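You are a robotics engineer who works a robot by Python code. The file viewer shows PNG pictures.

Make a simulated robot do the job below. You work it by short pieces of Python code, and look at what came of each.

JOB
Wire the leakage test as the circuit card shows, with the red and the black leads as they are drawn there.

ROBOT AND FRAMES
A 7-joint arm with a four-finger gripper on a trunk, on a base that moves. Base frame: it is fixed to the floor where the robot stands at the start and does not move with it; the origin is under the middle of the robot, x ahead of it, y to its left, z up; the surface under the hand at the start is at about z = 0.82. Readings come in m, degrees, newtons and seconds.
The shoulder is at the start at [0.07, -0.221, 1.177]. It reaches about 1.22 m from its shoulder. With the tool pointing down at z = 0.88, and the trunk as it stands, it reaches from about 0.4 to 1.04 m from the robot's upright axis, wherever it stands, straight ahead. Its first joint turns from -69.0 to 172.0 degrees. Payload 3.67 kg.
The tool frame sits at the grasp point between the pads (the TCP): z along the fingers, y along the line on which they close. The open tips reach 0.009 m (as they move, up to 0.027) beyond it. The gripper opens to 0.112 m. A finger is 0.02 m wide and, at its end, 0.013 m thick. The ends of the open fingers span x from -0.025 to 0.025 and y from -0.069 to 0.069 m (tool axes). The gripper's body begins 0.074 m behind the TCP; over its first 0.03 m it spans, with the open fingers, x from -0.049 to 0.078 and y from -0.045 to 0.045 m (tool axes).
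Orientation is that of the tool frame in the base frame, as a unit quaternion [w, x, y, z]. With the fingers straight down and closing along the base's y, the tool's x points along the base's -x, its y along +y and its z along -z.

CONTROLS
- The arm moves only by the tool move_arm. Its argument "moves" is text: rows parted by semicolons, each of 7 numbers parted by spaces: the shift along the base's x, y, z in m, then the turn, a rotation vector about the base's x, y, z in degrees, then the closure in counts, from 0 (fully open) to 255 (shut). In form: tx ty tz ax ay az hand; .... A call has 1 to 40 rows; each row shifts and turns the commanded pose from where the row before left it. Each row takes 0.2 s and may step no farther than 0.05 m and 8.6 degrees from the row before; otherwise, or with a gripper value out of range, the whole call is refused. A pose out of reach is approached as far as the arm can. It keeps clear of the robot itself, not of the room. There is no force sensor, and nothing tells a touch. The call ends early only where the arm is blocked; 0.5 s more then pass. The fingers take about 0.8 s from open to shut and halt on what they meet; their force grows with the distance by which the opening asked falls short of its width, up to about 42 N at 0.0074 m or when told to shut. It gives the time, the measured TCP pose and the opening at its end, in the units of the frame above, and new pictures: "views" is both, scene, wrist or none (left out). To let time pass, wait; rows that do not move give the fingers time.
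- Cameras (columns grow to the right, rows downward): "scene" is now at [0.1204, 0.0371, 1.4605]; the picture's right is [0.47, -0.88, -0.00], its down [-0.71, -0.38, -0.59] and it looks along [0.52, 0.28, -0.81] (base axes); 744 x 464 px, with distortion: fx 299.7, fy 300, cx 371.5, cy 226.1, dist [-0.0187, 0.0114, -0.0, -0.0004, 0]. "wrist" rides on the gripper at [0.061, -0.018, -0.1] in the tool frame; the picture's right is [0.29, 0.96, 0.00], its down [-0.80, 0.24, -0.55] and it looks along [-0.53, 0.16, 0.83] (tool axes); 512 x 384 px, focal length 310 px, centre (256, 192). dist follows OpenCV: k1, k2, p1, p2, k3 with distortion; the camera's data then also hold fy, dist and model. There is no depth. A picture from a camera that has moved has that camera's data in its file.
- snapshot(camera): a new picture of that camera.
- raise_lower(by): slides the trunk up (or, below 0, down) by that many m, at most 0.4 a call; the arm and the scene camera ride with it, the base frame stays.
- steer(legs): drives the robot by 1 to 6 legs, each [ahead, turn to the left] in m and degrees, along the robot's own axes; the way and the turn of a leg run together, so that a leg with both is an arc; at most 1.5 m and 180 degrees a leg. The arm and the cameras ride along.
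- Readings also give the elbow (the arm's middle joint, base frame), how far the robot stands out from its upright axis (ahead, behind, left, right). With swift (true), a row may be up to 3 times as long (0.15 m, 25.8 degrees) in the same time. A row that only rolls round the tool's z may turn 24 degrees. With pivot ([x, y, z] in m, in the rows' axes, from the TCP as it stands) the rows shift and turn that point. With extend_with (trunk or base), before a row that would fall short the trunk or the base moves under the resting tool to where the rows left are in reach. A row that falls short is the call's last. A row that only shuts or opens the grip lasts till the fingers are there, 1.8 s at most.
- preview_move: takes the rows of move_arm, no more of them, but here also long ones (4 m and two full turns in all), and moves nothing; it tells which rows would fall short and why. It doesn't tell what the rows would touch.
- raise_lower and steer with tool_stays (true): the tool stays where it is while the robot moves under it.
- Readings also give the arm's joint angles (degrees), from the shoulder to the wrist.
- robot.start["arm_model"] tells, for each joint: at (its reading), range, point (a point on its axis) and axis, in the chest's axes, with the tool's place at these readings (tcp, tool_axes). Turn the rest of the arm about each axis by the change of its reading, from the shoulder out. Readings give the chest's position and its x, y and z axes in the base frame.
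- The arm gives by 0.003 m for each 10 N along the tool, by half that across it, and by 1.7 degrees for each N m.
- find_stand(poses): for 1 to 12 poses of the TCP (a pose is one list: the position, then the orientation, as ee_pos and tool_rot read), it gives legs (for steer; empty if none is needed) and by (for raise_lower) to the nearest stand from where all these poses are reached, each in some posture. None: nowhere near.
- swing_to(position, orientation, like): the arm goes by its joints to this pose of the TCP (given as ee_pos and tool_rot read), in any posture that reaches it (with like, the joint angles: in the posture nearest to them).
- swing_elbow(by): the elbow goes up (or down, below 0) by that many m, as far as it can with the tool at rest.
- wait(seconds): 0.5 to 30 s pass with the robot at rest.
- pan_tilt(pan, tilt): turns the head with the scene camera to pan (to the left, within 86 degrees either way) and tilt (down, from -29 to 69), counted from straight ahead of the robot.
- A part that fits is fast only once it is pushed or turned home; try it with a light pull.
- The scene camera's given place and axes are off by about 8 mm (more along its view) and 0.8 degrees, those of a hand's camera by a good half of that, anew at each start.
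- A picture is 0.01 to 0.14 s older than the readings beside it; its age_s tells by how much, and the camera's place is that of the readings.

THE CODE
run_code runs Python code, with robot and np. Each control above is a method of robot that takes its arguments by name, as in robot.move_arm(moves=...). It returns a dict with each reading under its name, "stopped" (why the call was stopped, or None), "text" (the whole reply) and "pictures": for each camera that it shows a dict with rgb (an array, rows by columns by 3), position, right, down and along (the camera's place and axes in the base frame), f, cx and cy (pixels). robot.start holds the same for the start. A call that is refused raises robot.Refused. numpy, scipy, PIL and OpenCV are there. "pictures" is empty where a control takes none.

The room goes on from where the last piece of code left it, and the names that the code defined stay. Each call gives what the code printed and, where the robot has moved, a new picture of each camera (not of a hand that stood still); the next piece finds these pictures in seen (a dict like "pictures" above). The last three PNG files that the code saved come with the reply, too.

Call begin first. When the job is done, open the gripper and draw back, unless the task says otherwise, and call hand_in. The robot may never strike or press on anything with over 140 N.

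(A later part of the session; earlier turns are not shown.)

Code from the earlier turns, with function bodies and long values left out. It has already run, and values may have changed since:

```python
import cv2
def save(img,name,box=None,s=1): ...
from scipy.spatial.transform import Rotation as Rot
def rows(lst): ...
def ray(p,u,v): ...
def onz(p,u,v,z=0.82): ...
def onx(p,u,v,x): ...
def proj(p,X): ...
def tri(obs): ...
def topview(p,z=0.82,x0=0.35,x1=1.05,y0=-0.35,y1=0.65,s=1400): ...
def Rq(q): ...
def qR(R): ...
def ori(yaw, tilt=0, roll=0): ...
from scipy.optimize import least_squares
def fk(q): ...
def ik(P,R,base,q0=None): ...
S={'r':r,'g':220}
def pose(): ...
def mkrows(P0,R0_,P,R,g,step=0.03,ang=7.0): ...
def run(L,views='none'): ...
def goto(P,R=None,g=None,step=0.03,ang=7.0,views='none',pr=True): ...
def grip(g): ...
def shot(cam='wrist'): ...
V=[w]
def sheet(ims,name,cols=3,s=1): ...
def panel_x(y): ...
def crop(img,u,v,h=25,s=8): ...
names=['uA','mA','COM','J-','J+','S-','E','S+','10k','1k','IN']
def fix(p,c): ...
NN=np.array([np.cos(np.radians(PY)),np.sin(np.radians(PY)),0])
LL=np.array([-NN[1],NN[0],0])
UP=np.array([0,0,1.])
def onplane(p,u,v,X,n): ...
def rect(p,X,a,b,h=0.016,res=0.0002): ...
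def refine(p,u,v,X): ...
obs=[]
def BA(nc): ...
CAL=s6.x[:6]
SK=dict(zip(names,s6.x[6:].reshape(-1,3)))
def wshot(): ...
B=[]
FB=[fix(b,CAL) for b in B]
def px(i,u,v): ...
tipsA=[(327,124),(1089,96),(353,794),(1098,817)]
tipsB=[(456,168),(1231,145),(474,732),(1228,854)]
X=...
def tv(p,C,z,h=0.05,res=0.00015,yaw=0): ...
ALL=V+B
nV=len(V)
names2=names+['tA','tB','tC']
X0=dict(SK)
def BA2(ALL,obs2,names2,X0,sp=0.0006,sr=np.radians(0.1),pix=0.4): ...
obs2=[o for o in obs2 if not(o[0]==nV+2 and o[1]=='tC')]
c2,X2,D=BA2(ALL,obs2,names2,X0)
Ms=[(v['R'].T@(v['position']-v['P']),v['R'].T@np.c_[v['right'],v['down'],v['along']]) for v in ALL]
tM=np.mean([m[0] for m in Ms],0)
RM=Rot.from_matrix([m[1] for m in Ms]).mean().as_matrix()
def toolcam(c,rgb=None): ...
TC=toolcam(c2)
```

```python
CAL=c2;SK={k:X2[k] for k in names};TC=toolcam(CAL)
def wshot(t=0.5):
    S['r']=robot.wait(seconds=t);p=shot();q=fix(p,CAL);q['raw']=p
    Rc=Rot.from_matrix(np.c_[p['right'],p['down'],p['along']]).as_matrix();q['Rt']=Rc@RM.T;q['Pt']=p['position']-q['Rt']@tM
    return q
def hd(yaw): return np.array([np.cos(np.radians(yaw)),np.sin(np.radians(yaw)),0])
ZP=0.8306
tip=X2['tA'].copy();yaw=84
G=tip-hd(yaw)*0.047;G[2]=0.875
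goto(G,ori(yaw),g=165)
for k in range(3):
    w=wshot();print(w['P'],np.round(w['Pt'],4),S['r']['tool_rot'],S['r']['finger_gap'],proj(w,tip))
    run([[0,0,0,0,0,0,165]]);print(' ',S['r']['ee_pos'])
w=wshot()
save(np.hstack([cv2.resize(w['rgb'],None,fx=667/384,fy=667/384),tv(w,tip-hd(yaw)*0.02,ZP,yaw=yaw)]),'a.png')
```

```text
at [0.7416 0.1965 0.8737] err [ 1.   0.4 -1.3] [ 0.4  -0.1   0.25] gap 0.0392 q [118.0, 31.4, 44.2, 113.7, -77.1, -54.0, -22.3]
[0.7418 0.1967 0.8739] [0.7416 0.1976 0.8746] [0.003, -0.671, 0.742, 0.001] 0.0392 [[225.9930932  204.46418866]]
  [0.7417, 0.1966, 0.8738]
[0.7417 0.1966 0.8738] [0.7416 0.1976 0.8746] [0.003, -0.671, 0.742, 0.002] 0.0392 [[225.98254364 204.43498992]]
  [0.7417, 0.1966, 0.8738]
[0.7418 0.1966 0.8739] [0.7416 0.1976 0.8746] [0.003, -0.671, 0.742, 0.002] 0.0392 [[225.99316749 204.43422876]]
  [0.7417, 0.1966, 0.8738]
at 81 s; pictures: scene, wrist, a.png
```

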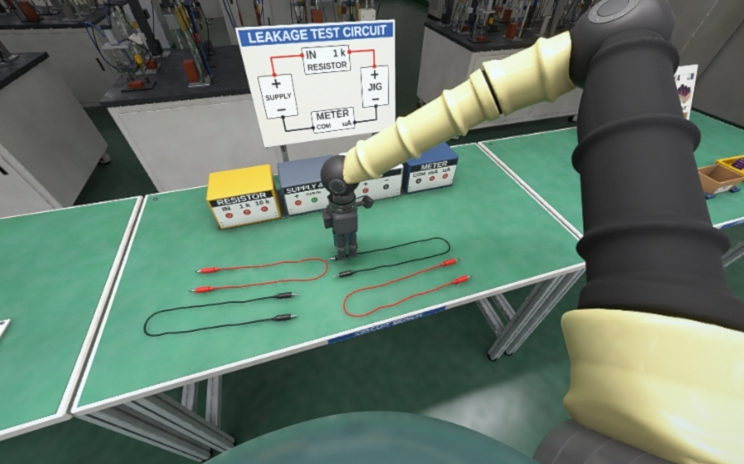

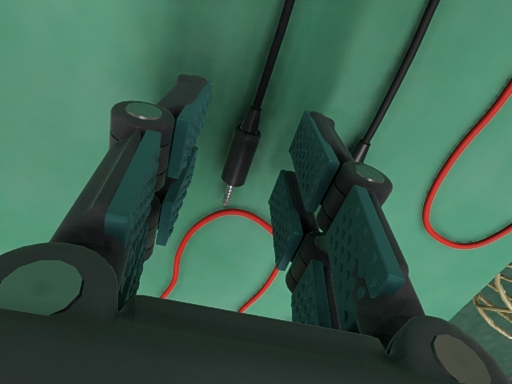

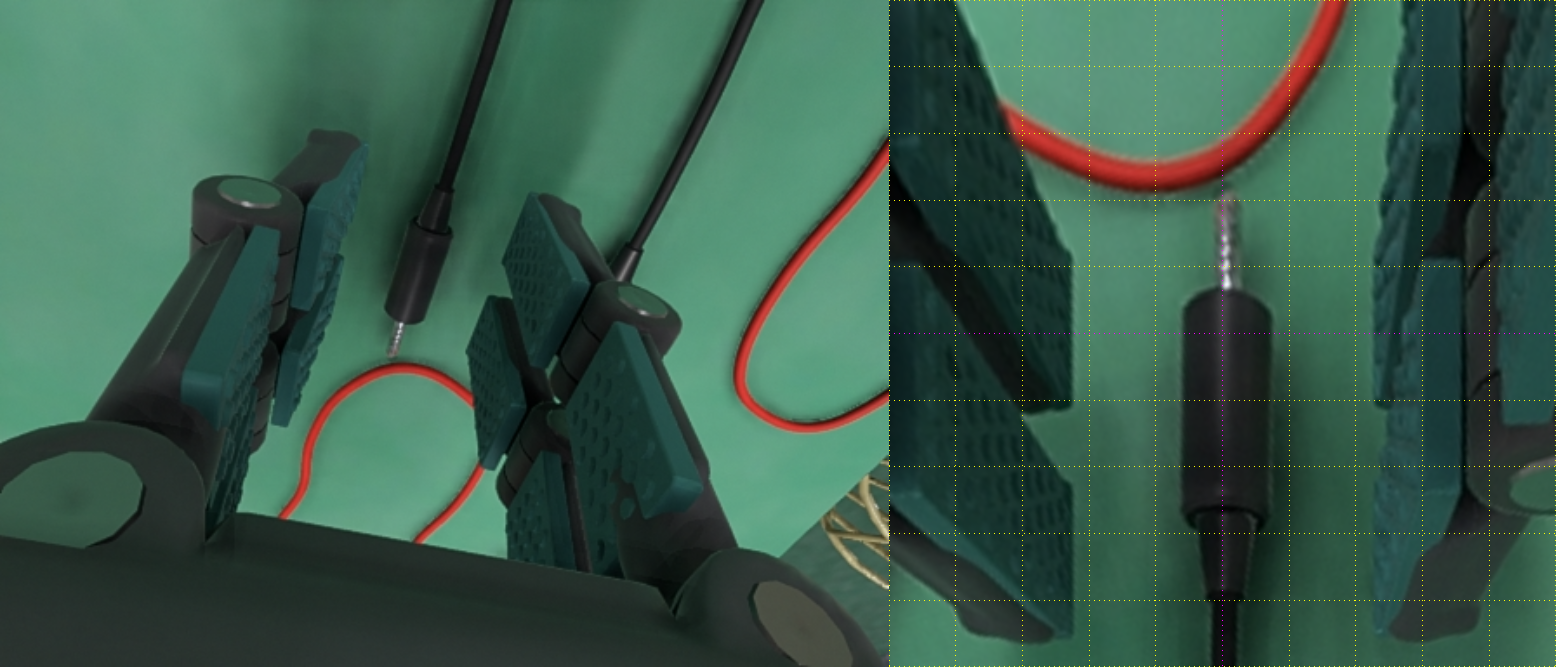

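```python
for nm,(u,v),x in [('R rear',(305,111),0.025),('R rear2',(289,150),0.005),('R front',(280,170),-0.005),('R front2',(269,201),-0.025),('L rear',(213,85),0.025)]:
    print(nm,np.round(onplane(TC,u,v,np.array([x,0,0]),np.array([1.,0,0]))*1000,1),np.round(onplane(TC,u,v,np.array([0,0.0196*(1 if nm[0]=='R' else -1),0]),np.array([0,1.,0]))*1000,1))
def toolview(rgb,z,cx=-0.015,h=0.045,res=0.00012):
    # view of plane z (tool frame), tool -x up, tool +y left ; grid 10 mm on tool coordinates
    p=dict(TC);p['rgb']=rgb
    im,A,B_=rect(p,np.array([cx,0,z]),np.array([0,-1.,0]),np.array([1.,0,0]),h,res);im=np.ascontiguousarray(im);n=len(im);c=(n-1)/2
    for k in range(-10,10):
        j=int(round(c+(k*0.01-cx)/res))
        if 0<=j<n: im[j,::6]=(255,255,0);cv2.putText(im,str(k*10),(2,j-2),0,0.45,(255,255,0),1)
        j=int(round(c+k*0.01/res))
        if 0<=j<n: im[::6,j]=(255,255,0) if k else (255,0,255)
    return im
def show(w,z,name='a.png'):
    t=toolview(w['rgb'],z);n=len(t)
    a=cv2.resize(w['rgb'][50:300,130:380],(n,n),interpolation=cv2.INTER_CUBIC)
    save(np.hstack([a,t]),name)
def rel(d,rv=(0,0,0),n=1,g=None):
    g=S['g'] if g is None else g
    return run([list(np.array(d,float)/n)+list(np.array(rv,float)/n)+[g]]*n)
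rel([0,0,-0.0215],n=3)
w=wshot();z=(w['P'][2]+w['Pt'][2])/2;print(w['P'],w['Pt'],z-ZP);show(w,z-ZP)
```

```text
R rear [25.  19.3 25.8] [24.7 19.6 26.8]
R rear2 [ 5.  19.8 28. ] [ 5.3 19.6 27.3]
R front [-5.  18.7 25.6] [-6.8 19.6 29. ]
R front2 [-25.   19.9  27.7] [-24.1  19.6  26.4]
L rear [ 25.  -20.   23.1] [ 27.7 -19.6  13.9]
[0.7406 0.1977 0.8522] [0.74224971 0.19785009 0.8521221 ] 0.02156104879421039
at 83 s; pictures: scene, wrist, a.png
```

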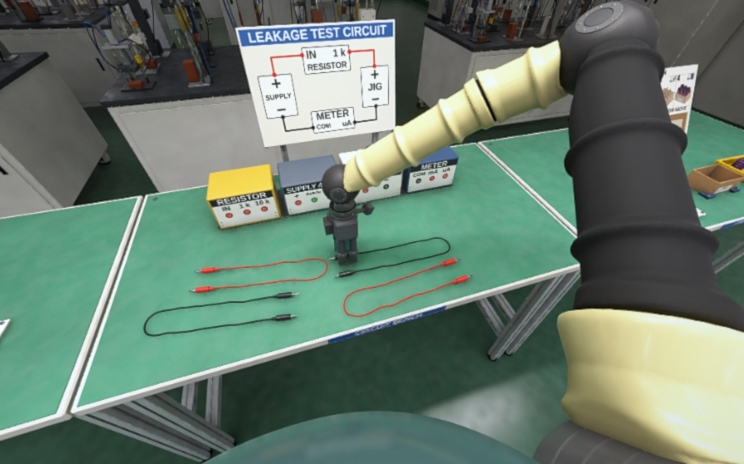

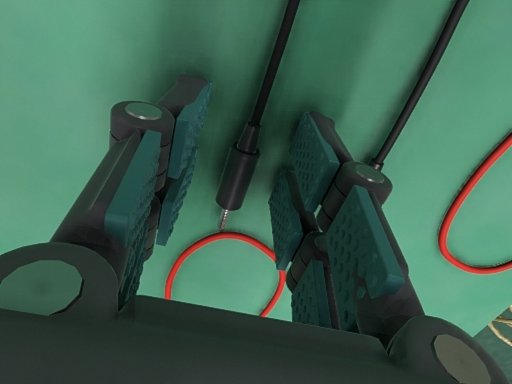

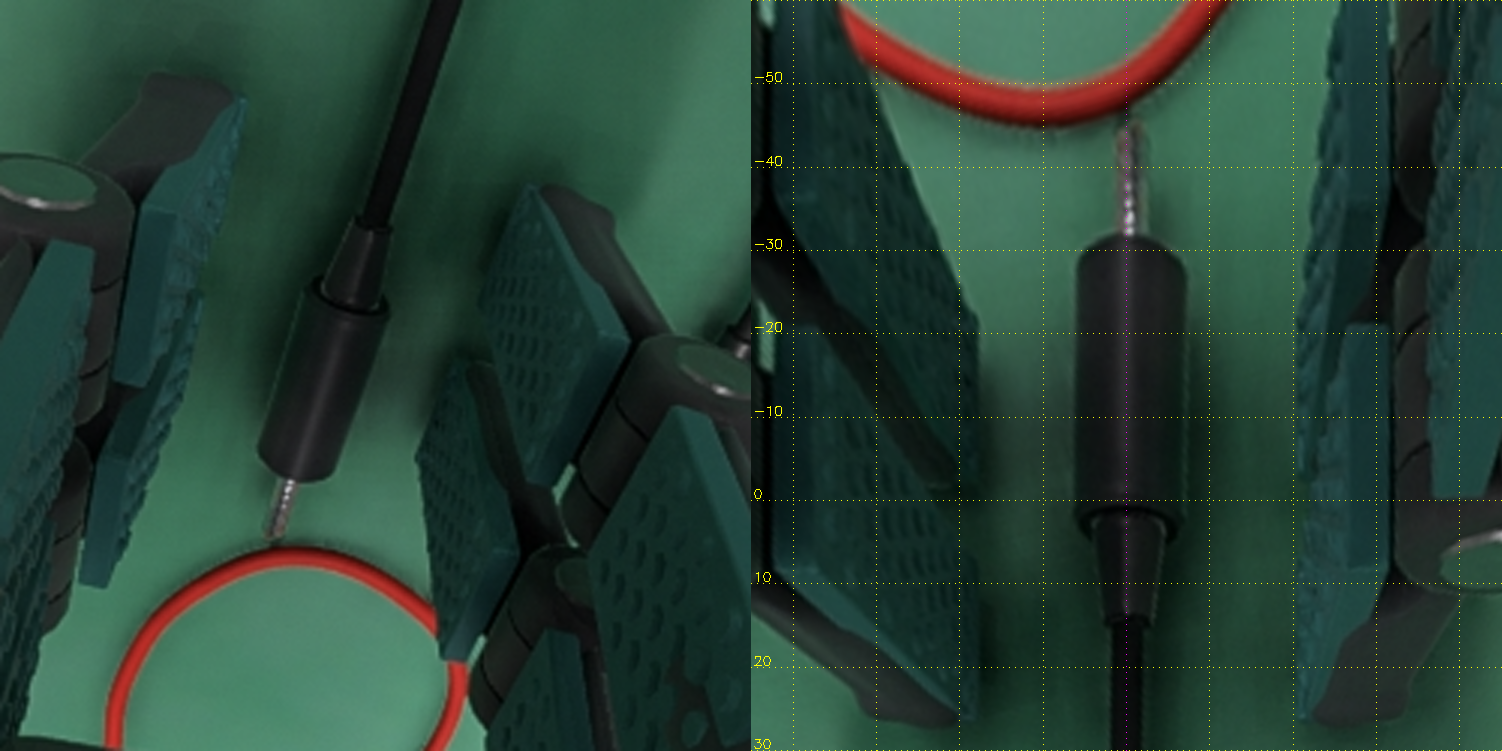

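```python
Rt=w['Rt'];rel(Rt@[0.003,-0.0003,0.0003])
w0=wshot();print(w0['P'],w0['Pt'])
grip(205);grip(235);grip(255)
w=wshot();z=(w['P'][2]+w['Pt'][2])/2;print(w['P'],w['Pt'],z-ZP,S['r']['finger_gap']);show(w,0.0213)
wg=w
```

```text
[0.7404 0.195  0.8524] [0.7407467  0.19471221 0.85210994]
gap 0.0219
gap 0.0138
gap 0.0138
[0.7409 0.193  0.8529] [0.74167849 0.19343794 0.8527664 ] 0.022233198296206957 0.0138
at 87 s; pictures: scene, wrist, a.png
```

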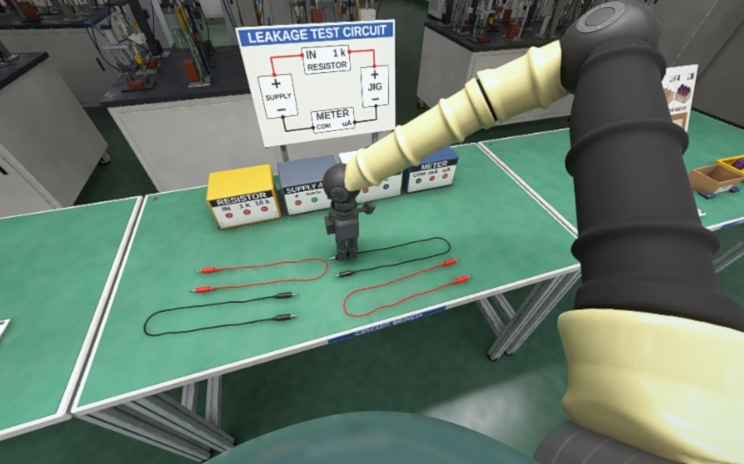

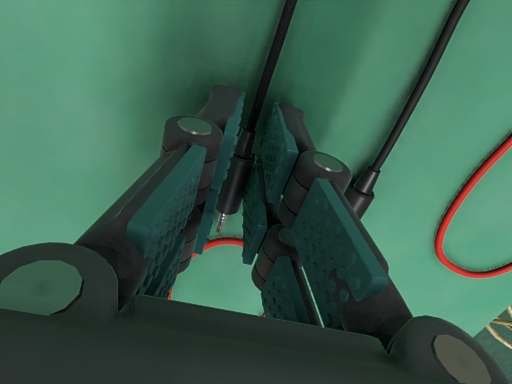

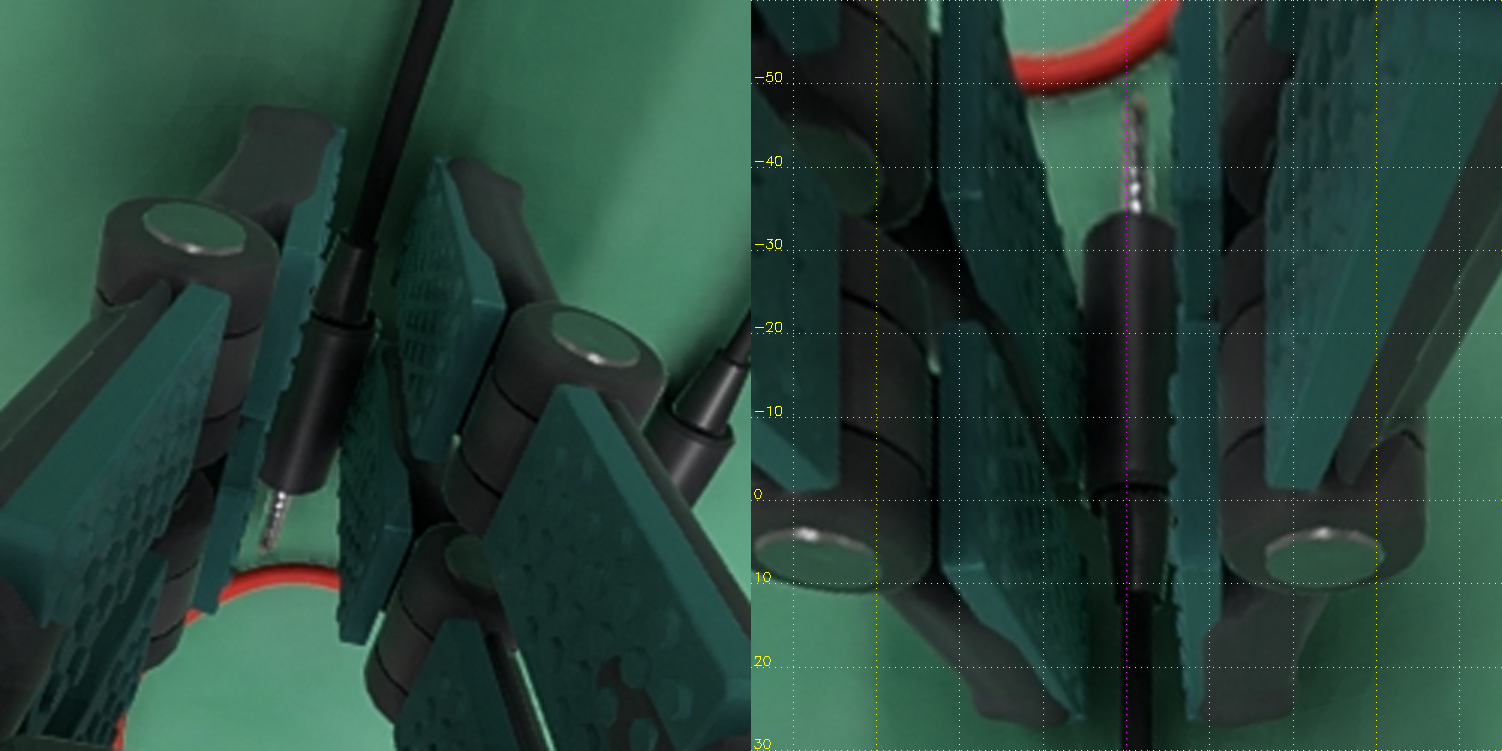

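```python
PY=-5.2
NN=hd(PY);LL=np.array([-NN[1],NN[0],0])
for k in names: print(k,np.round([SK[k]@NN,SK[k]@LL,SK[k][2]],4))
rel([0,0,0.08],n=5)
w=wshot();show(w,0.0213,'a.png')
goto([0.80,0.12,0.95],ori(20),step=0.02,ang=6)
TIP=np.array([-0.0485,-0.0008,0.0215])
def front(k,d,TIP,R=None):
    R=ori(PY) if R is None else R
    return SK[k]-NN*d-R@TIP
goto(front('uA',0.04,TIP)+[0,0,0.04],ori(PY),step=0.02,ang=6)
w=wshot();show(w,0.0213,'b.png')
```

```text
uA [ 0.925  -0.1399  0.8757]
mA [ 0.9245 -0.0901  0.8757]
COM [ 0.9244 -0.0403  0.8755]
J- [0.924  0.0751 0.8752]
J+ [0.9239 0.145  0.8751]
S- [0.9237 0.2602 0.8749]
E [0.9237 0.3102 0.8747]
S+ [0.9235 0.3602 0.8746]
10k [0.923  0.46   0.8751]
1k [0.9232 0.51   0.8748]
IN [0.923  0.5601 0.8748]
at [0.8012 0.121  0.9516] err [1.2 1.  1.6] [ 0.02 -0.11 -0.3 ] gap 0.0001 q [126.5, 32.8, 38.8, 105.7, -64.3, -56.9, 24.9]
at [ 0.8213 -0.2131  0.9373] err [0.8 1.2 0.1] [0.01 0.23 0.04] gap 0.0001 q [127.2, 50.2, 28.8, 86.5, -62.3, -63.4, 15.4]
at 96 s; pictures: scene, wrist, a.png, b.png
```

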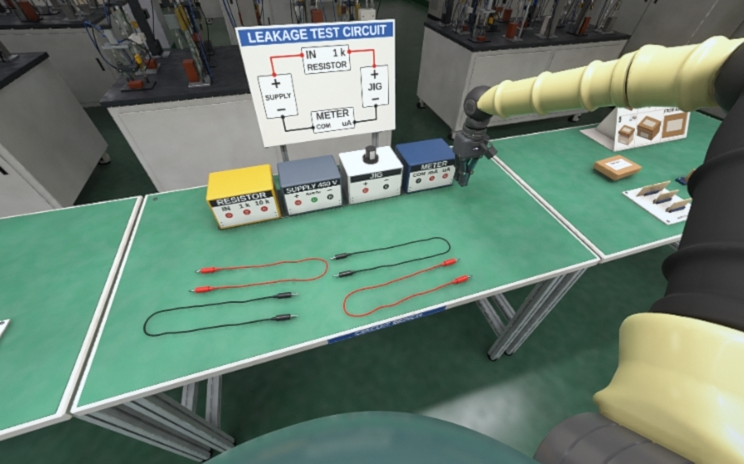

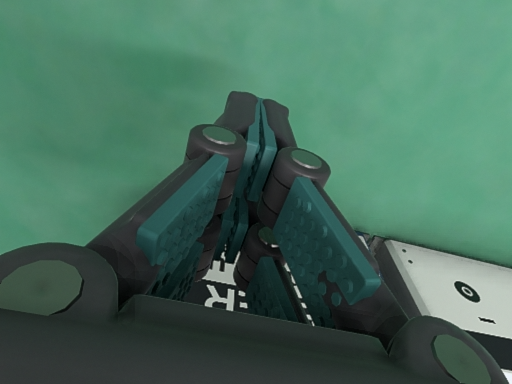

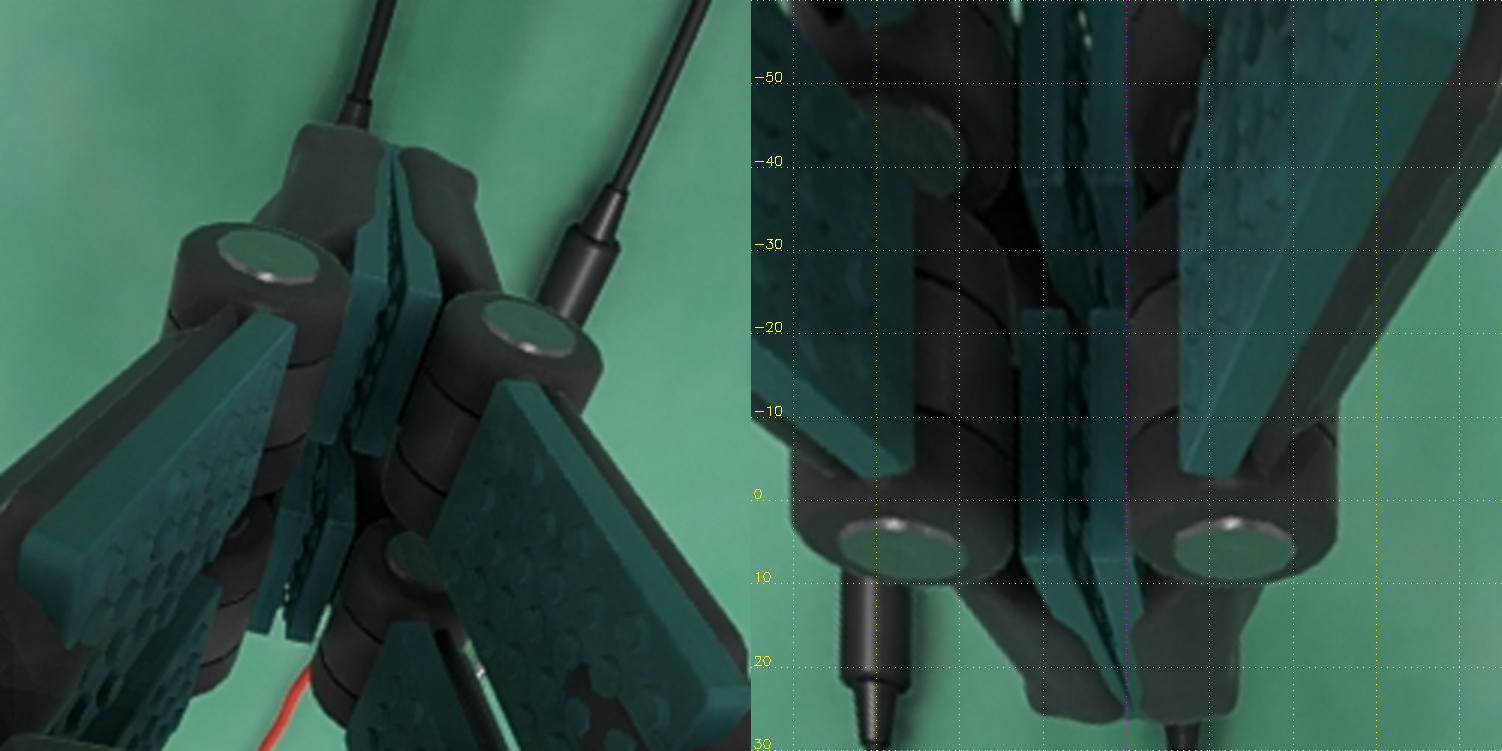

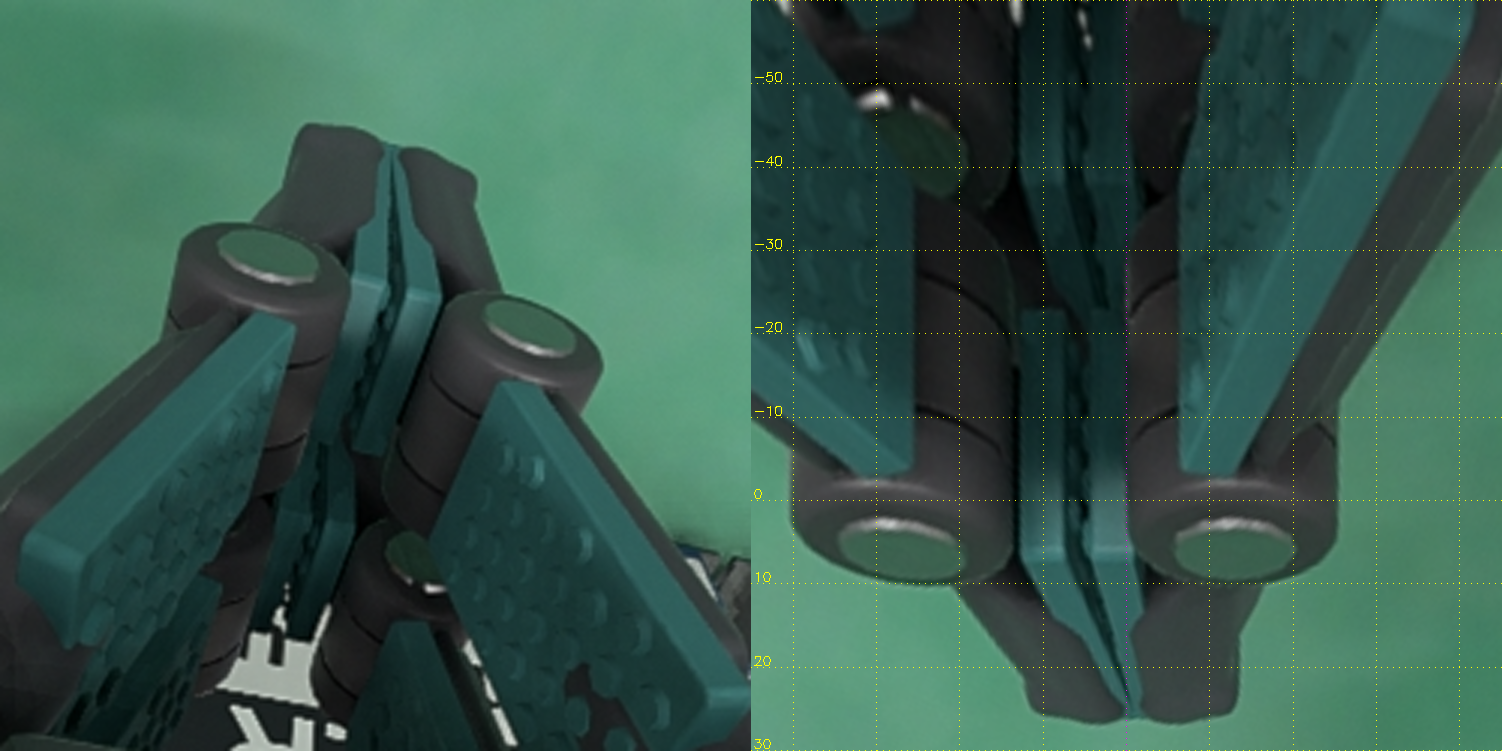

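```python
goto([0.78,0.05,0.95],ori(30),g=165)
goto([0.7408,0.194,0.90],ori(84))
goto([0.7408,0.194,0.860],ori(84),step=0.015)
seq=[wshot()]
for k in range(7):
    rel([0,0,-0.002]);seq.append(wshot())
def gray(w): return cv2.cvtColor(w['rgb'],cv2.COLOR_RGB2GRAY).astype(np.float32)
def redrow(w):
    a=w['rgb'].astype(float);m=np.clip(a[200:290,215:235,0]-a[200:290,215:235,1]-20,0,None);return (m.sum(1)@np.arange(200,290))/m.sum()
for w in seq: print(w['P'][2],round(w['Pt'][2],4),round(redrow(w),2))
show(seq[-1],0.019)
```

```text
at [0.7785 0.0504 0.9497] err [-1.5  0.4 -0.3] [-0.3  -0.2   0.27] gap 0.0401 q [128.5, 40.1, 36.1, 108.0, -67.6, -58.5, 10.9]
at [0.7411 0.1927 0.901 ] err [ 0.3 -1.3  1. ] [ 0.24 -0.09 -0.  ] gap 0.0401 q [120.7, 32.0, 44.3, 114.3, -74.5, -55.4, -23.6]
at [0.7412 0.1945 0.8608] err [0.4 0.5 0.8] [-0.31  0.34 -0.16] gap 0.0401 q [117.2, 30.7, 43.3, 113.3, -77.7, -53.3, -21.7]
0.8596 0.8595 232.35
0.8567 0.8576 235.0
0.8551 0.8553 237.93
0.8547 0.8536 239.91
0.8516 0.8511 242.96
0.8488 0.8489 245.1
0.8471 0.8462 247.16
0.8468 0.8466 247.31
at 110 s; pictures: scene, wrist, a.png
```

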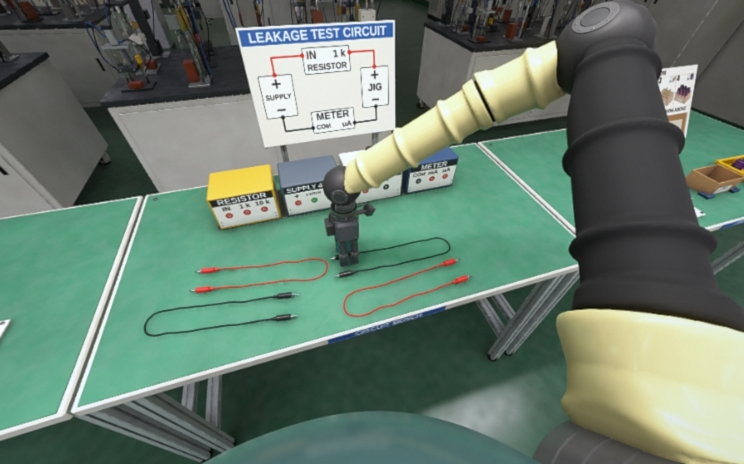

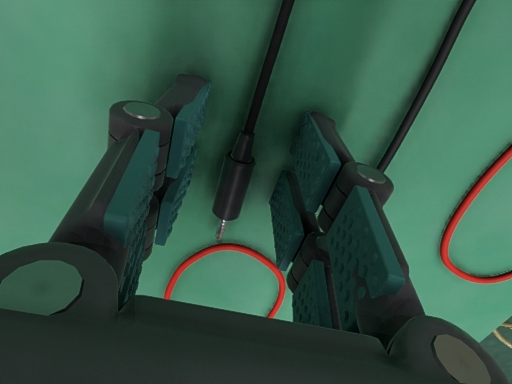

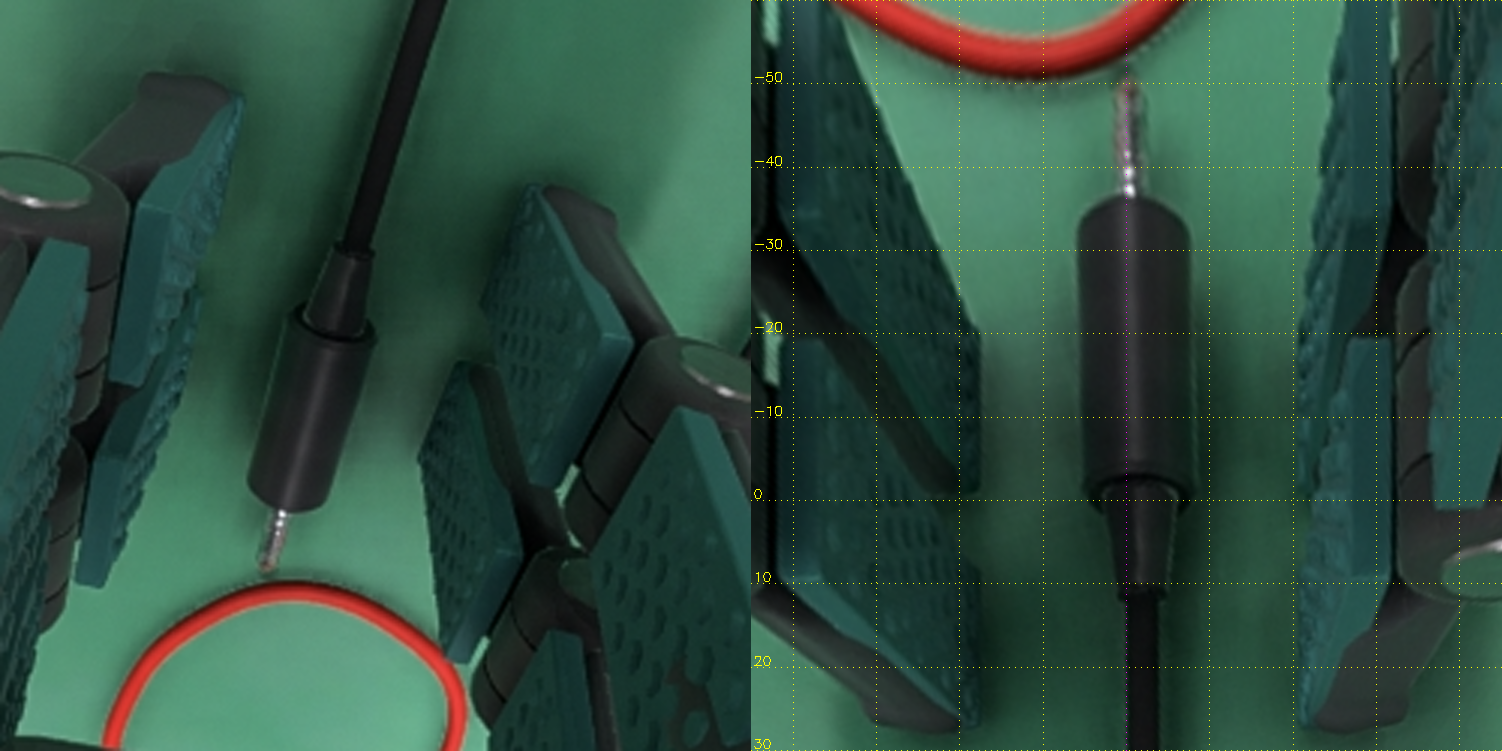

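```python
Rt=seq[-1]['Rt'];rel([0,0,0.002]);rel(Rt@[-0.0015,-0.0003,0])
w0=wshot();print(w0['P'],w0['Pt'],redrow(w0))
grip(205);grip(255)
w=wshot();print(w['P'],w['Pt'],S['r']['finger_gap']);show(w,0.0198,'a.png');wg=w
rel([0,0,0.04],n=4)
w=wshot();print(S['r']['finger_gap']);show(w,0.0198,'b.png')
```

```text
[0.7409 0.1961 0.8478] [0.74226411 0.19510032 0.84750598] 244.86301369863014
gap 0.0222
gap 0.014
[0.7414 0.1958 0.8461] [0.74276801 0.19532045 0.84738109] 0.014
0.014
at 115 s; pictures: scene, wrist, a.png, b.png
```

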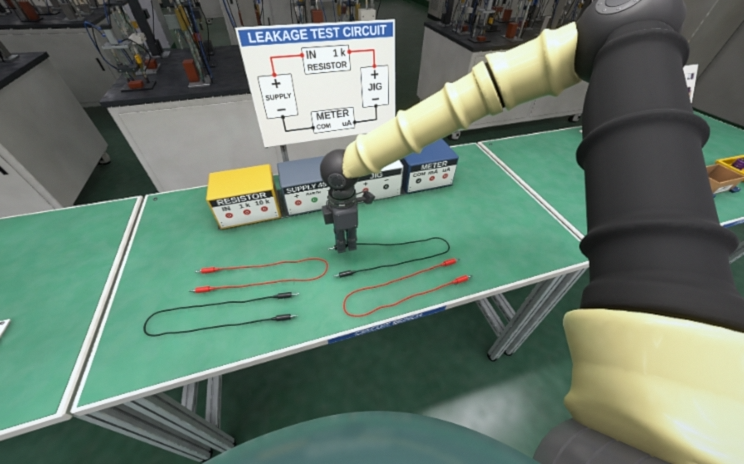

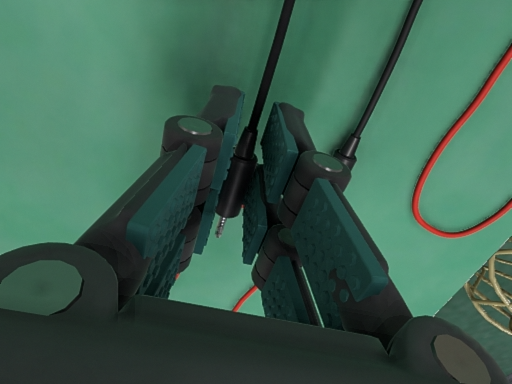

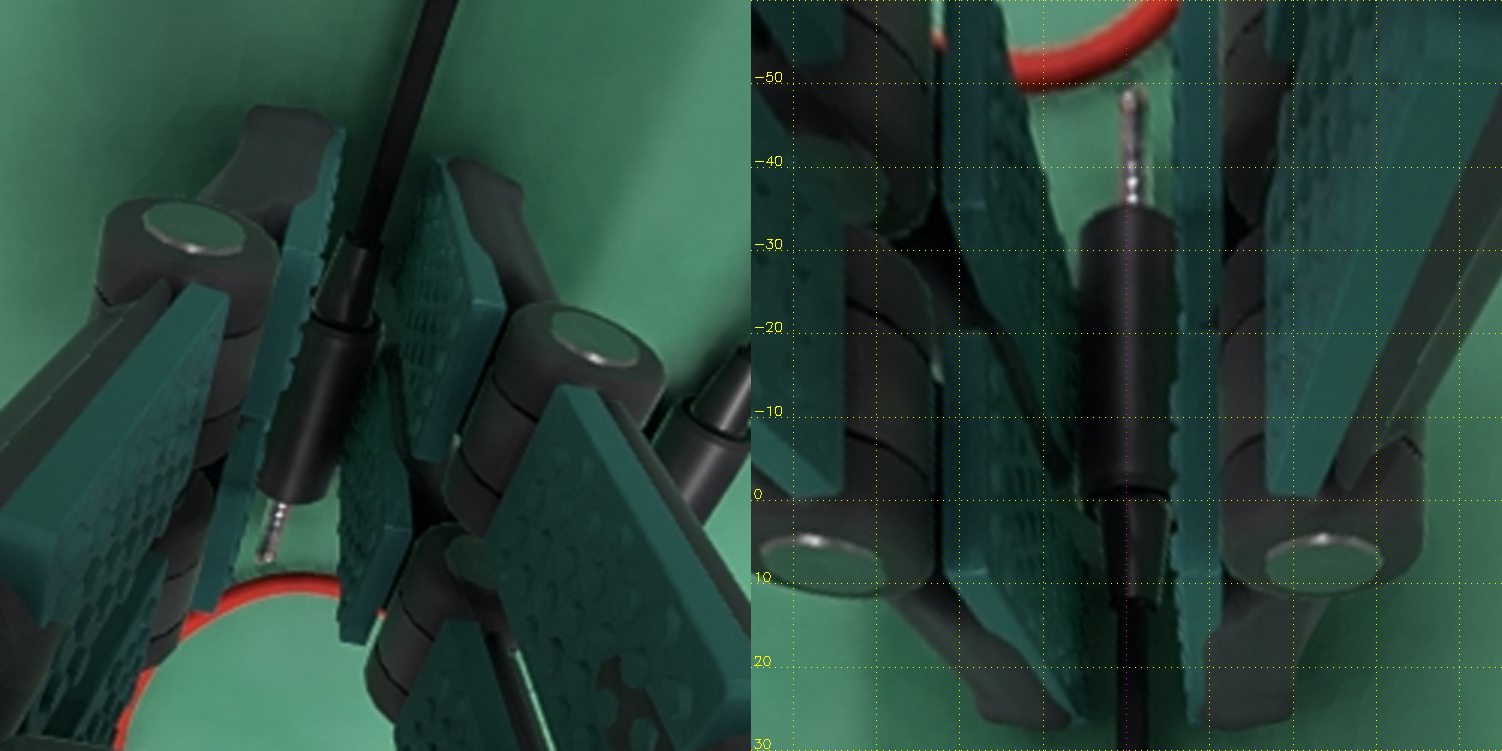

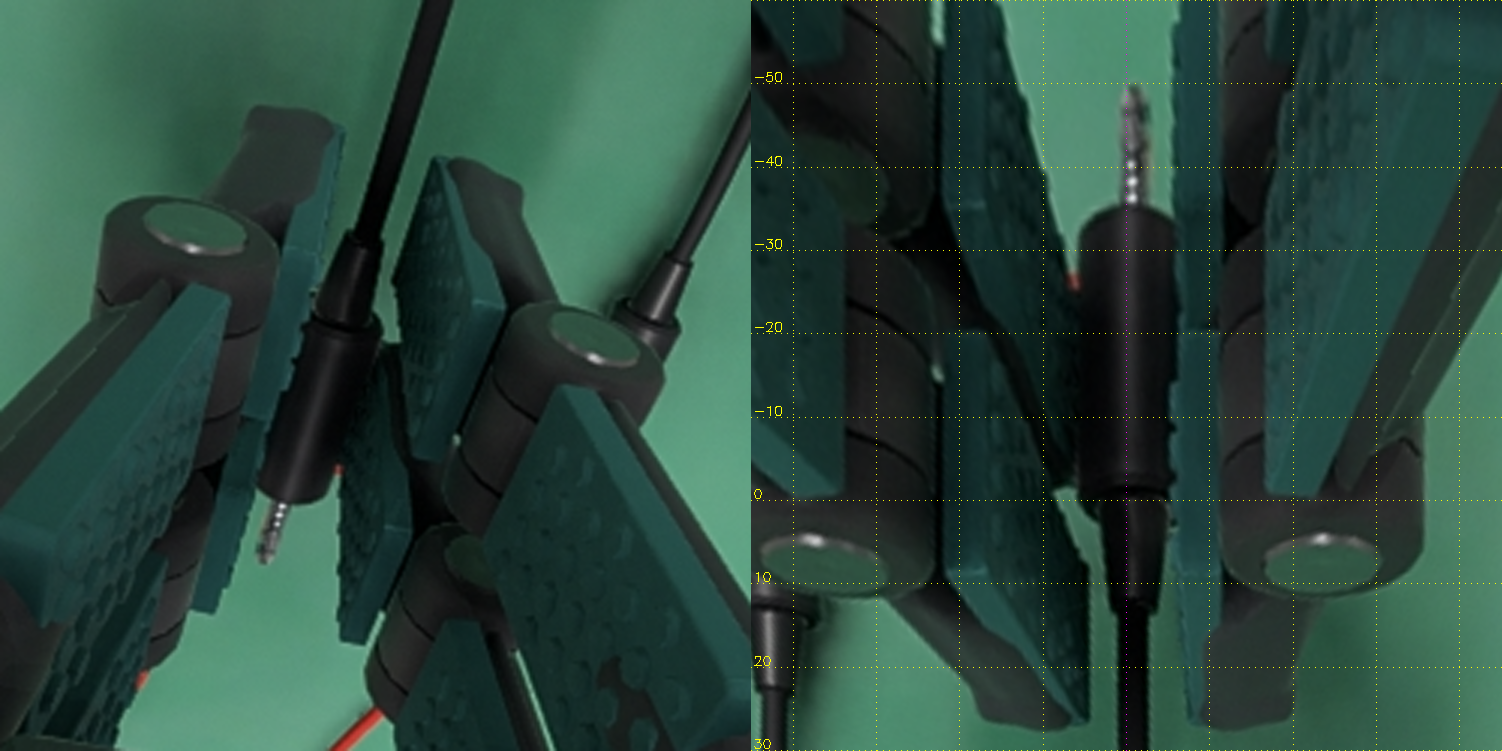

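```python
rel([0,0,0.05],n=3)
goto([0.80,0.10,0.95],ori(25),step=0.02,ang=6)
TIP=np.array([-0.0502,-0.0008,0.0202])
goto(front('uA',0.04,TIP)+[0,0,0.04],ori(PY),step=0.02,ang=6)
goto(front('uA',0.025,TIP),ori(PY),step=0.015)
w=wshot();show(w,0.0202,'b.png')
```

```text
at [0.7993 0.1007 0.9491] err [-0.7  0.7 -0.9] [0.11 0.02 0.07] gap 0.014 q [126.7, 34.5, 37.8, 105.7, -64.6, -57.1, 17.9]
at [ 0.82   -0.2141  0.935 ] err [ 1.2  0.1 -0.9] [-0.23  0.01  0.16] gap 0.014 q [127.7, 50.0, 27.7, 87.0, -62.3, -62.7, 15.6]
at [ 0.8322 -0.2164  0.8971] err [-1.5 -0.9  1.2] [ 0.11 -0.01  0.04] gap 0.014 q [122.9, 48.9, 28.8, 84.1, -61.5, -60.1, 14.4]
at 124 s; pictures: scene, wrist, b.png
```

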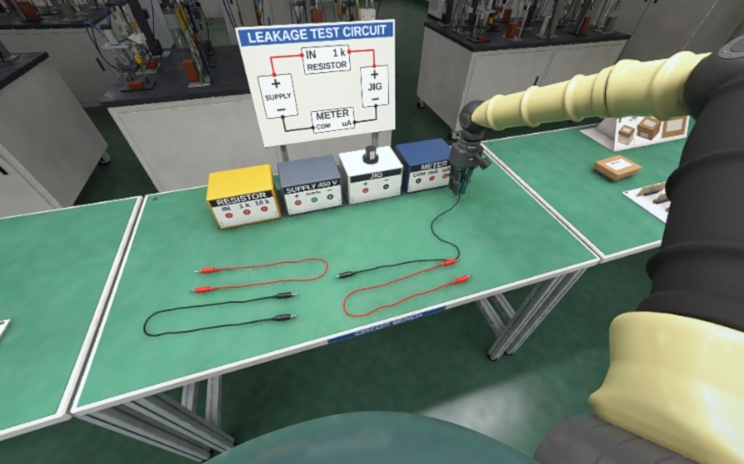

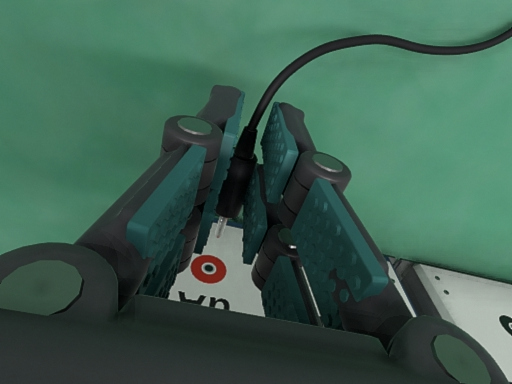

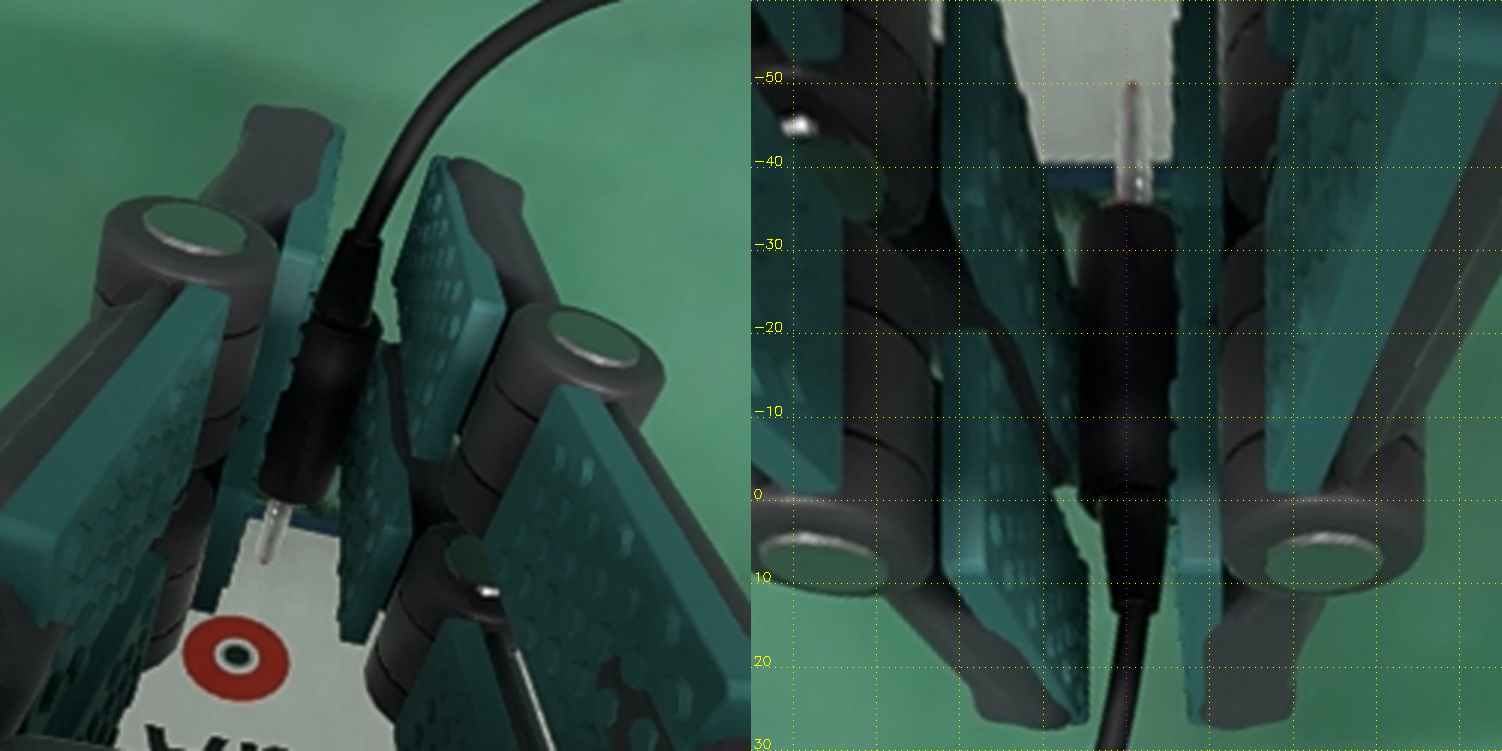

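```python
from scipy.ndimage import map_coordinates
def ringfit(p,C,col):
    # fit outer ring edge against the pale panel, ignoring hidden parts
    for it in range(3):
        im,A,B_=rect(p,C,LL,UP,h=0.018);f=im.astype(float);g=f[...,2];c0=(len(A)-1)/2;pts=[]
        white=np.percentile(g,85)
        for th in np.linspace(0,2*np.pi,72,endpoint=False):
            rr=np.arange(0.0062,0.0150,0.0001);pr=map_coordinates(g,[c0+rr*np.sin(th)/0.0002,c0+rr*np.cos(th)/0.0002],order=1)
            lo_=pr[:20].min();hi_=np.median(pr[-30:-10])
            if hi_<0.75*white or lo_>0.5*hi_: continue
            k0=np.argmin(pr[:20]);k=np.argmax(pr[k0:]>(lo_+hi_)/2)+k0
            fr=((lo_+hi_)/2-pr[k-1])/(pr[k]-pr[k-1]+1e-9);r_=rr[k-1]+fr*0.0001
            pts.append((r_*np.cos(th),r_*np.sin(th)))
        pts=np.array(pts)
        s=least_squares(lambda x:np.r_[(np.hypot(*(pts-x[:2]).T)-x[2])*1000,(x[2]-0.0102)*1000*col],[0,0,0.0102],loss='cauchy',f_scale=0.15,x_scale=0.001)
        C=C+s.x[0]*LL+s.x[1]*UP
    return C,s.x[2],int((np.abs(s.fun)<0.25).sum())
def meas(k,w,TIP):
    C,rad,n=ringfit(w,SK[k].copy(),1.0)
    T=w['Pt']+w['Rt']@TIP;d=C-T
    print('%s: ahead %.1f left %.1f up %.1f | r %.2f n %d | ring-vs-map %s gap %.4f'%(k,d@NN*1000,d@LL*1000,d[2]*1000,rad*1000,n,np.round((C-SK[k])*1000,1),S['r']['finger_gap']))
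    return d,C
def zoom(w,s=8): return cv2.resize(w['rgb'][195:290,175:270],None,fx=s,fy=s,interpolation=cv2.INTER_CUBIC)
TIP=np.array([-0.0495,-0.0008,0.0202])
d,C=meas('uA',w,TIP)
rel(d-NN*0.010,n=2);w=wshot();d,C=meas('uA',w,TIP);z1=zoom(w)
rel(d-NN*0.003,n=2);w=wshot();d,C=meas('uA',w,TIP)
save(np.hstack([z1,zoom(w)]),'a.png')
```

```text
uA: ahead 26.1 left 0.6 up -1.2 | r 10.31 n 59 | ring-vs-map [0.  0.4 0.7] gap 0.0140
uA: ahead 10.4 left -0.0 up -0.6 | r 10.38 n 48 | ring-vs-map [ 0.   0.2 -0.4] gap 0.0140
uA: ahead 3.4 left -0.1 up -0.7 | r 10.43 n 42 | ring-vs-map [ 0.   0.1 -1. ] gap 0.0140
at 128 s; pictures: scene, wrist, a.png
```

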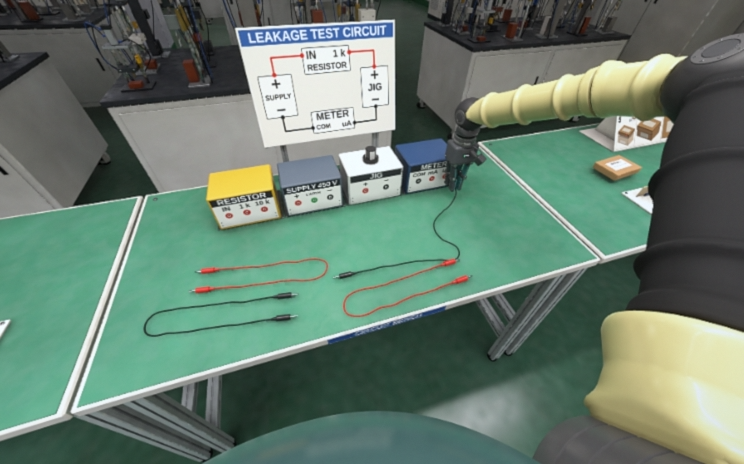

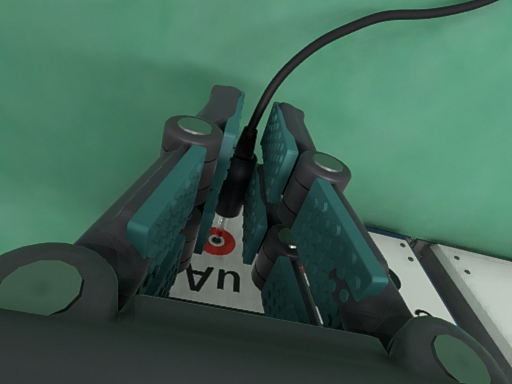

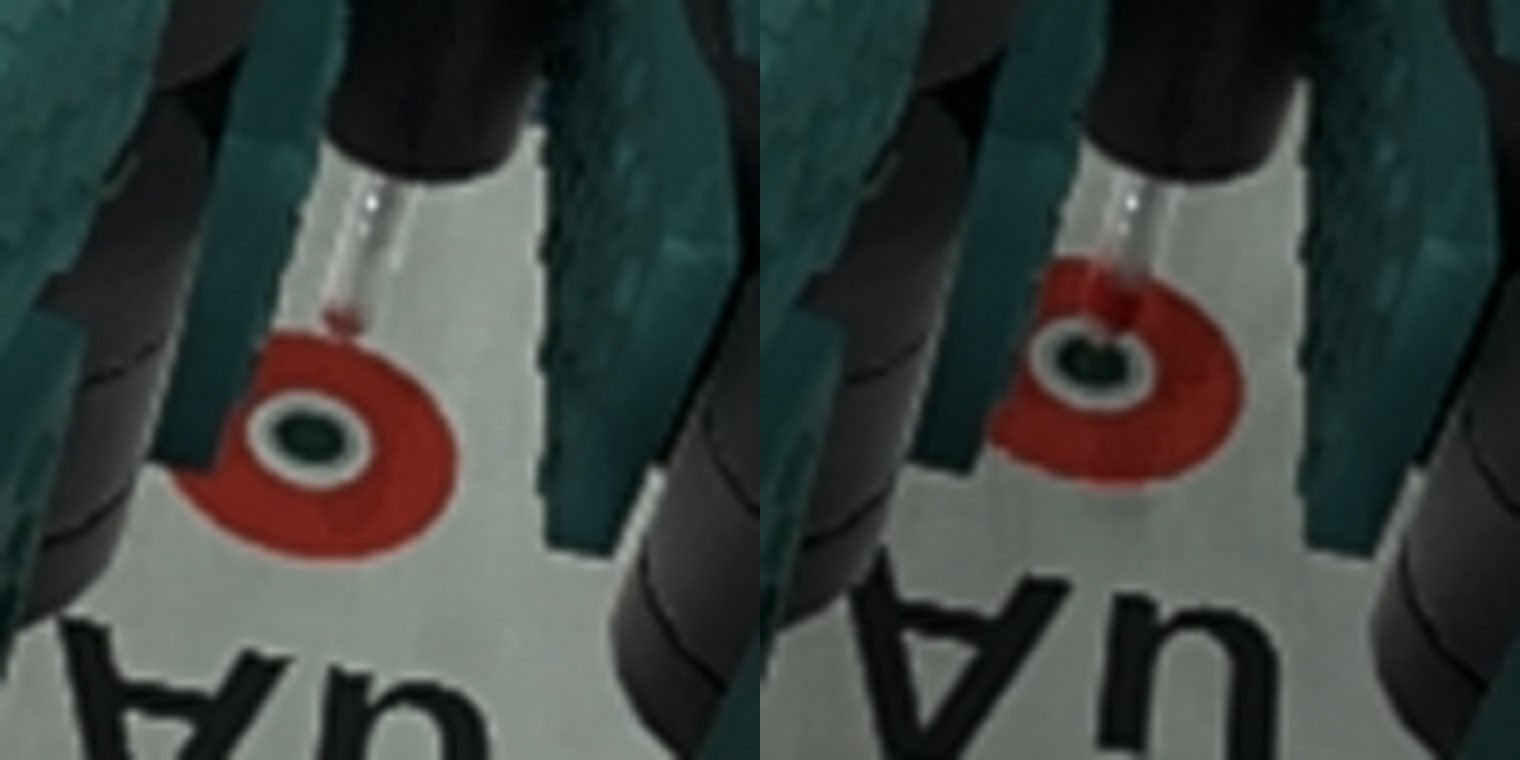

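```python
def zoom(w,s=5): return cv2.resize(w['rgb'][190:290,170:270],None,fx=s,fy=s,interpolation=cv2.INTER_CUBIC)
Z=[]
for k in range(3):
    rel(NN*0.002);w=wshot();d,C=meas('uA',w,TIP);Z.append(zoom(w))
sheet(Z,'a.png')
```

```text
uA: ahead 1.4 left 0.9 up 0.0 | r 10.30 n 42 | ring-vs-map [-0.1 -0.6 -0.7] gap 0.0140
uA: ahead -0.4 left 0.6 up 0.1 | r 10.36 n 40 | ring-vs-map [ 0.1  1.6 -0.3] gap 0.0140
uA: ahead -3.3 left 0.3 up 1.0 | r 10.40 n 35 | ring-vs-map [0.  0.4 0. ] gap 0.0140
at 131 s; pictures: scene, wrist, a.png
```

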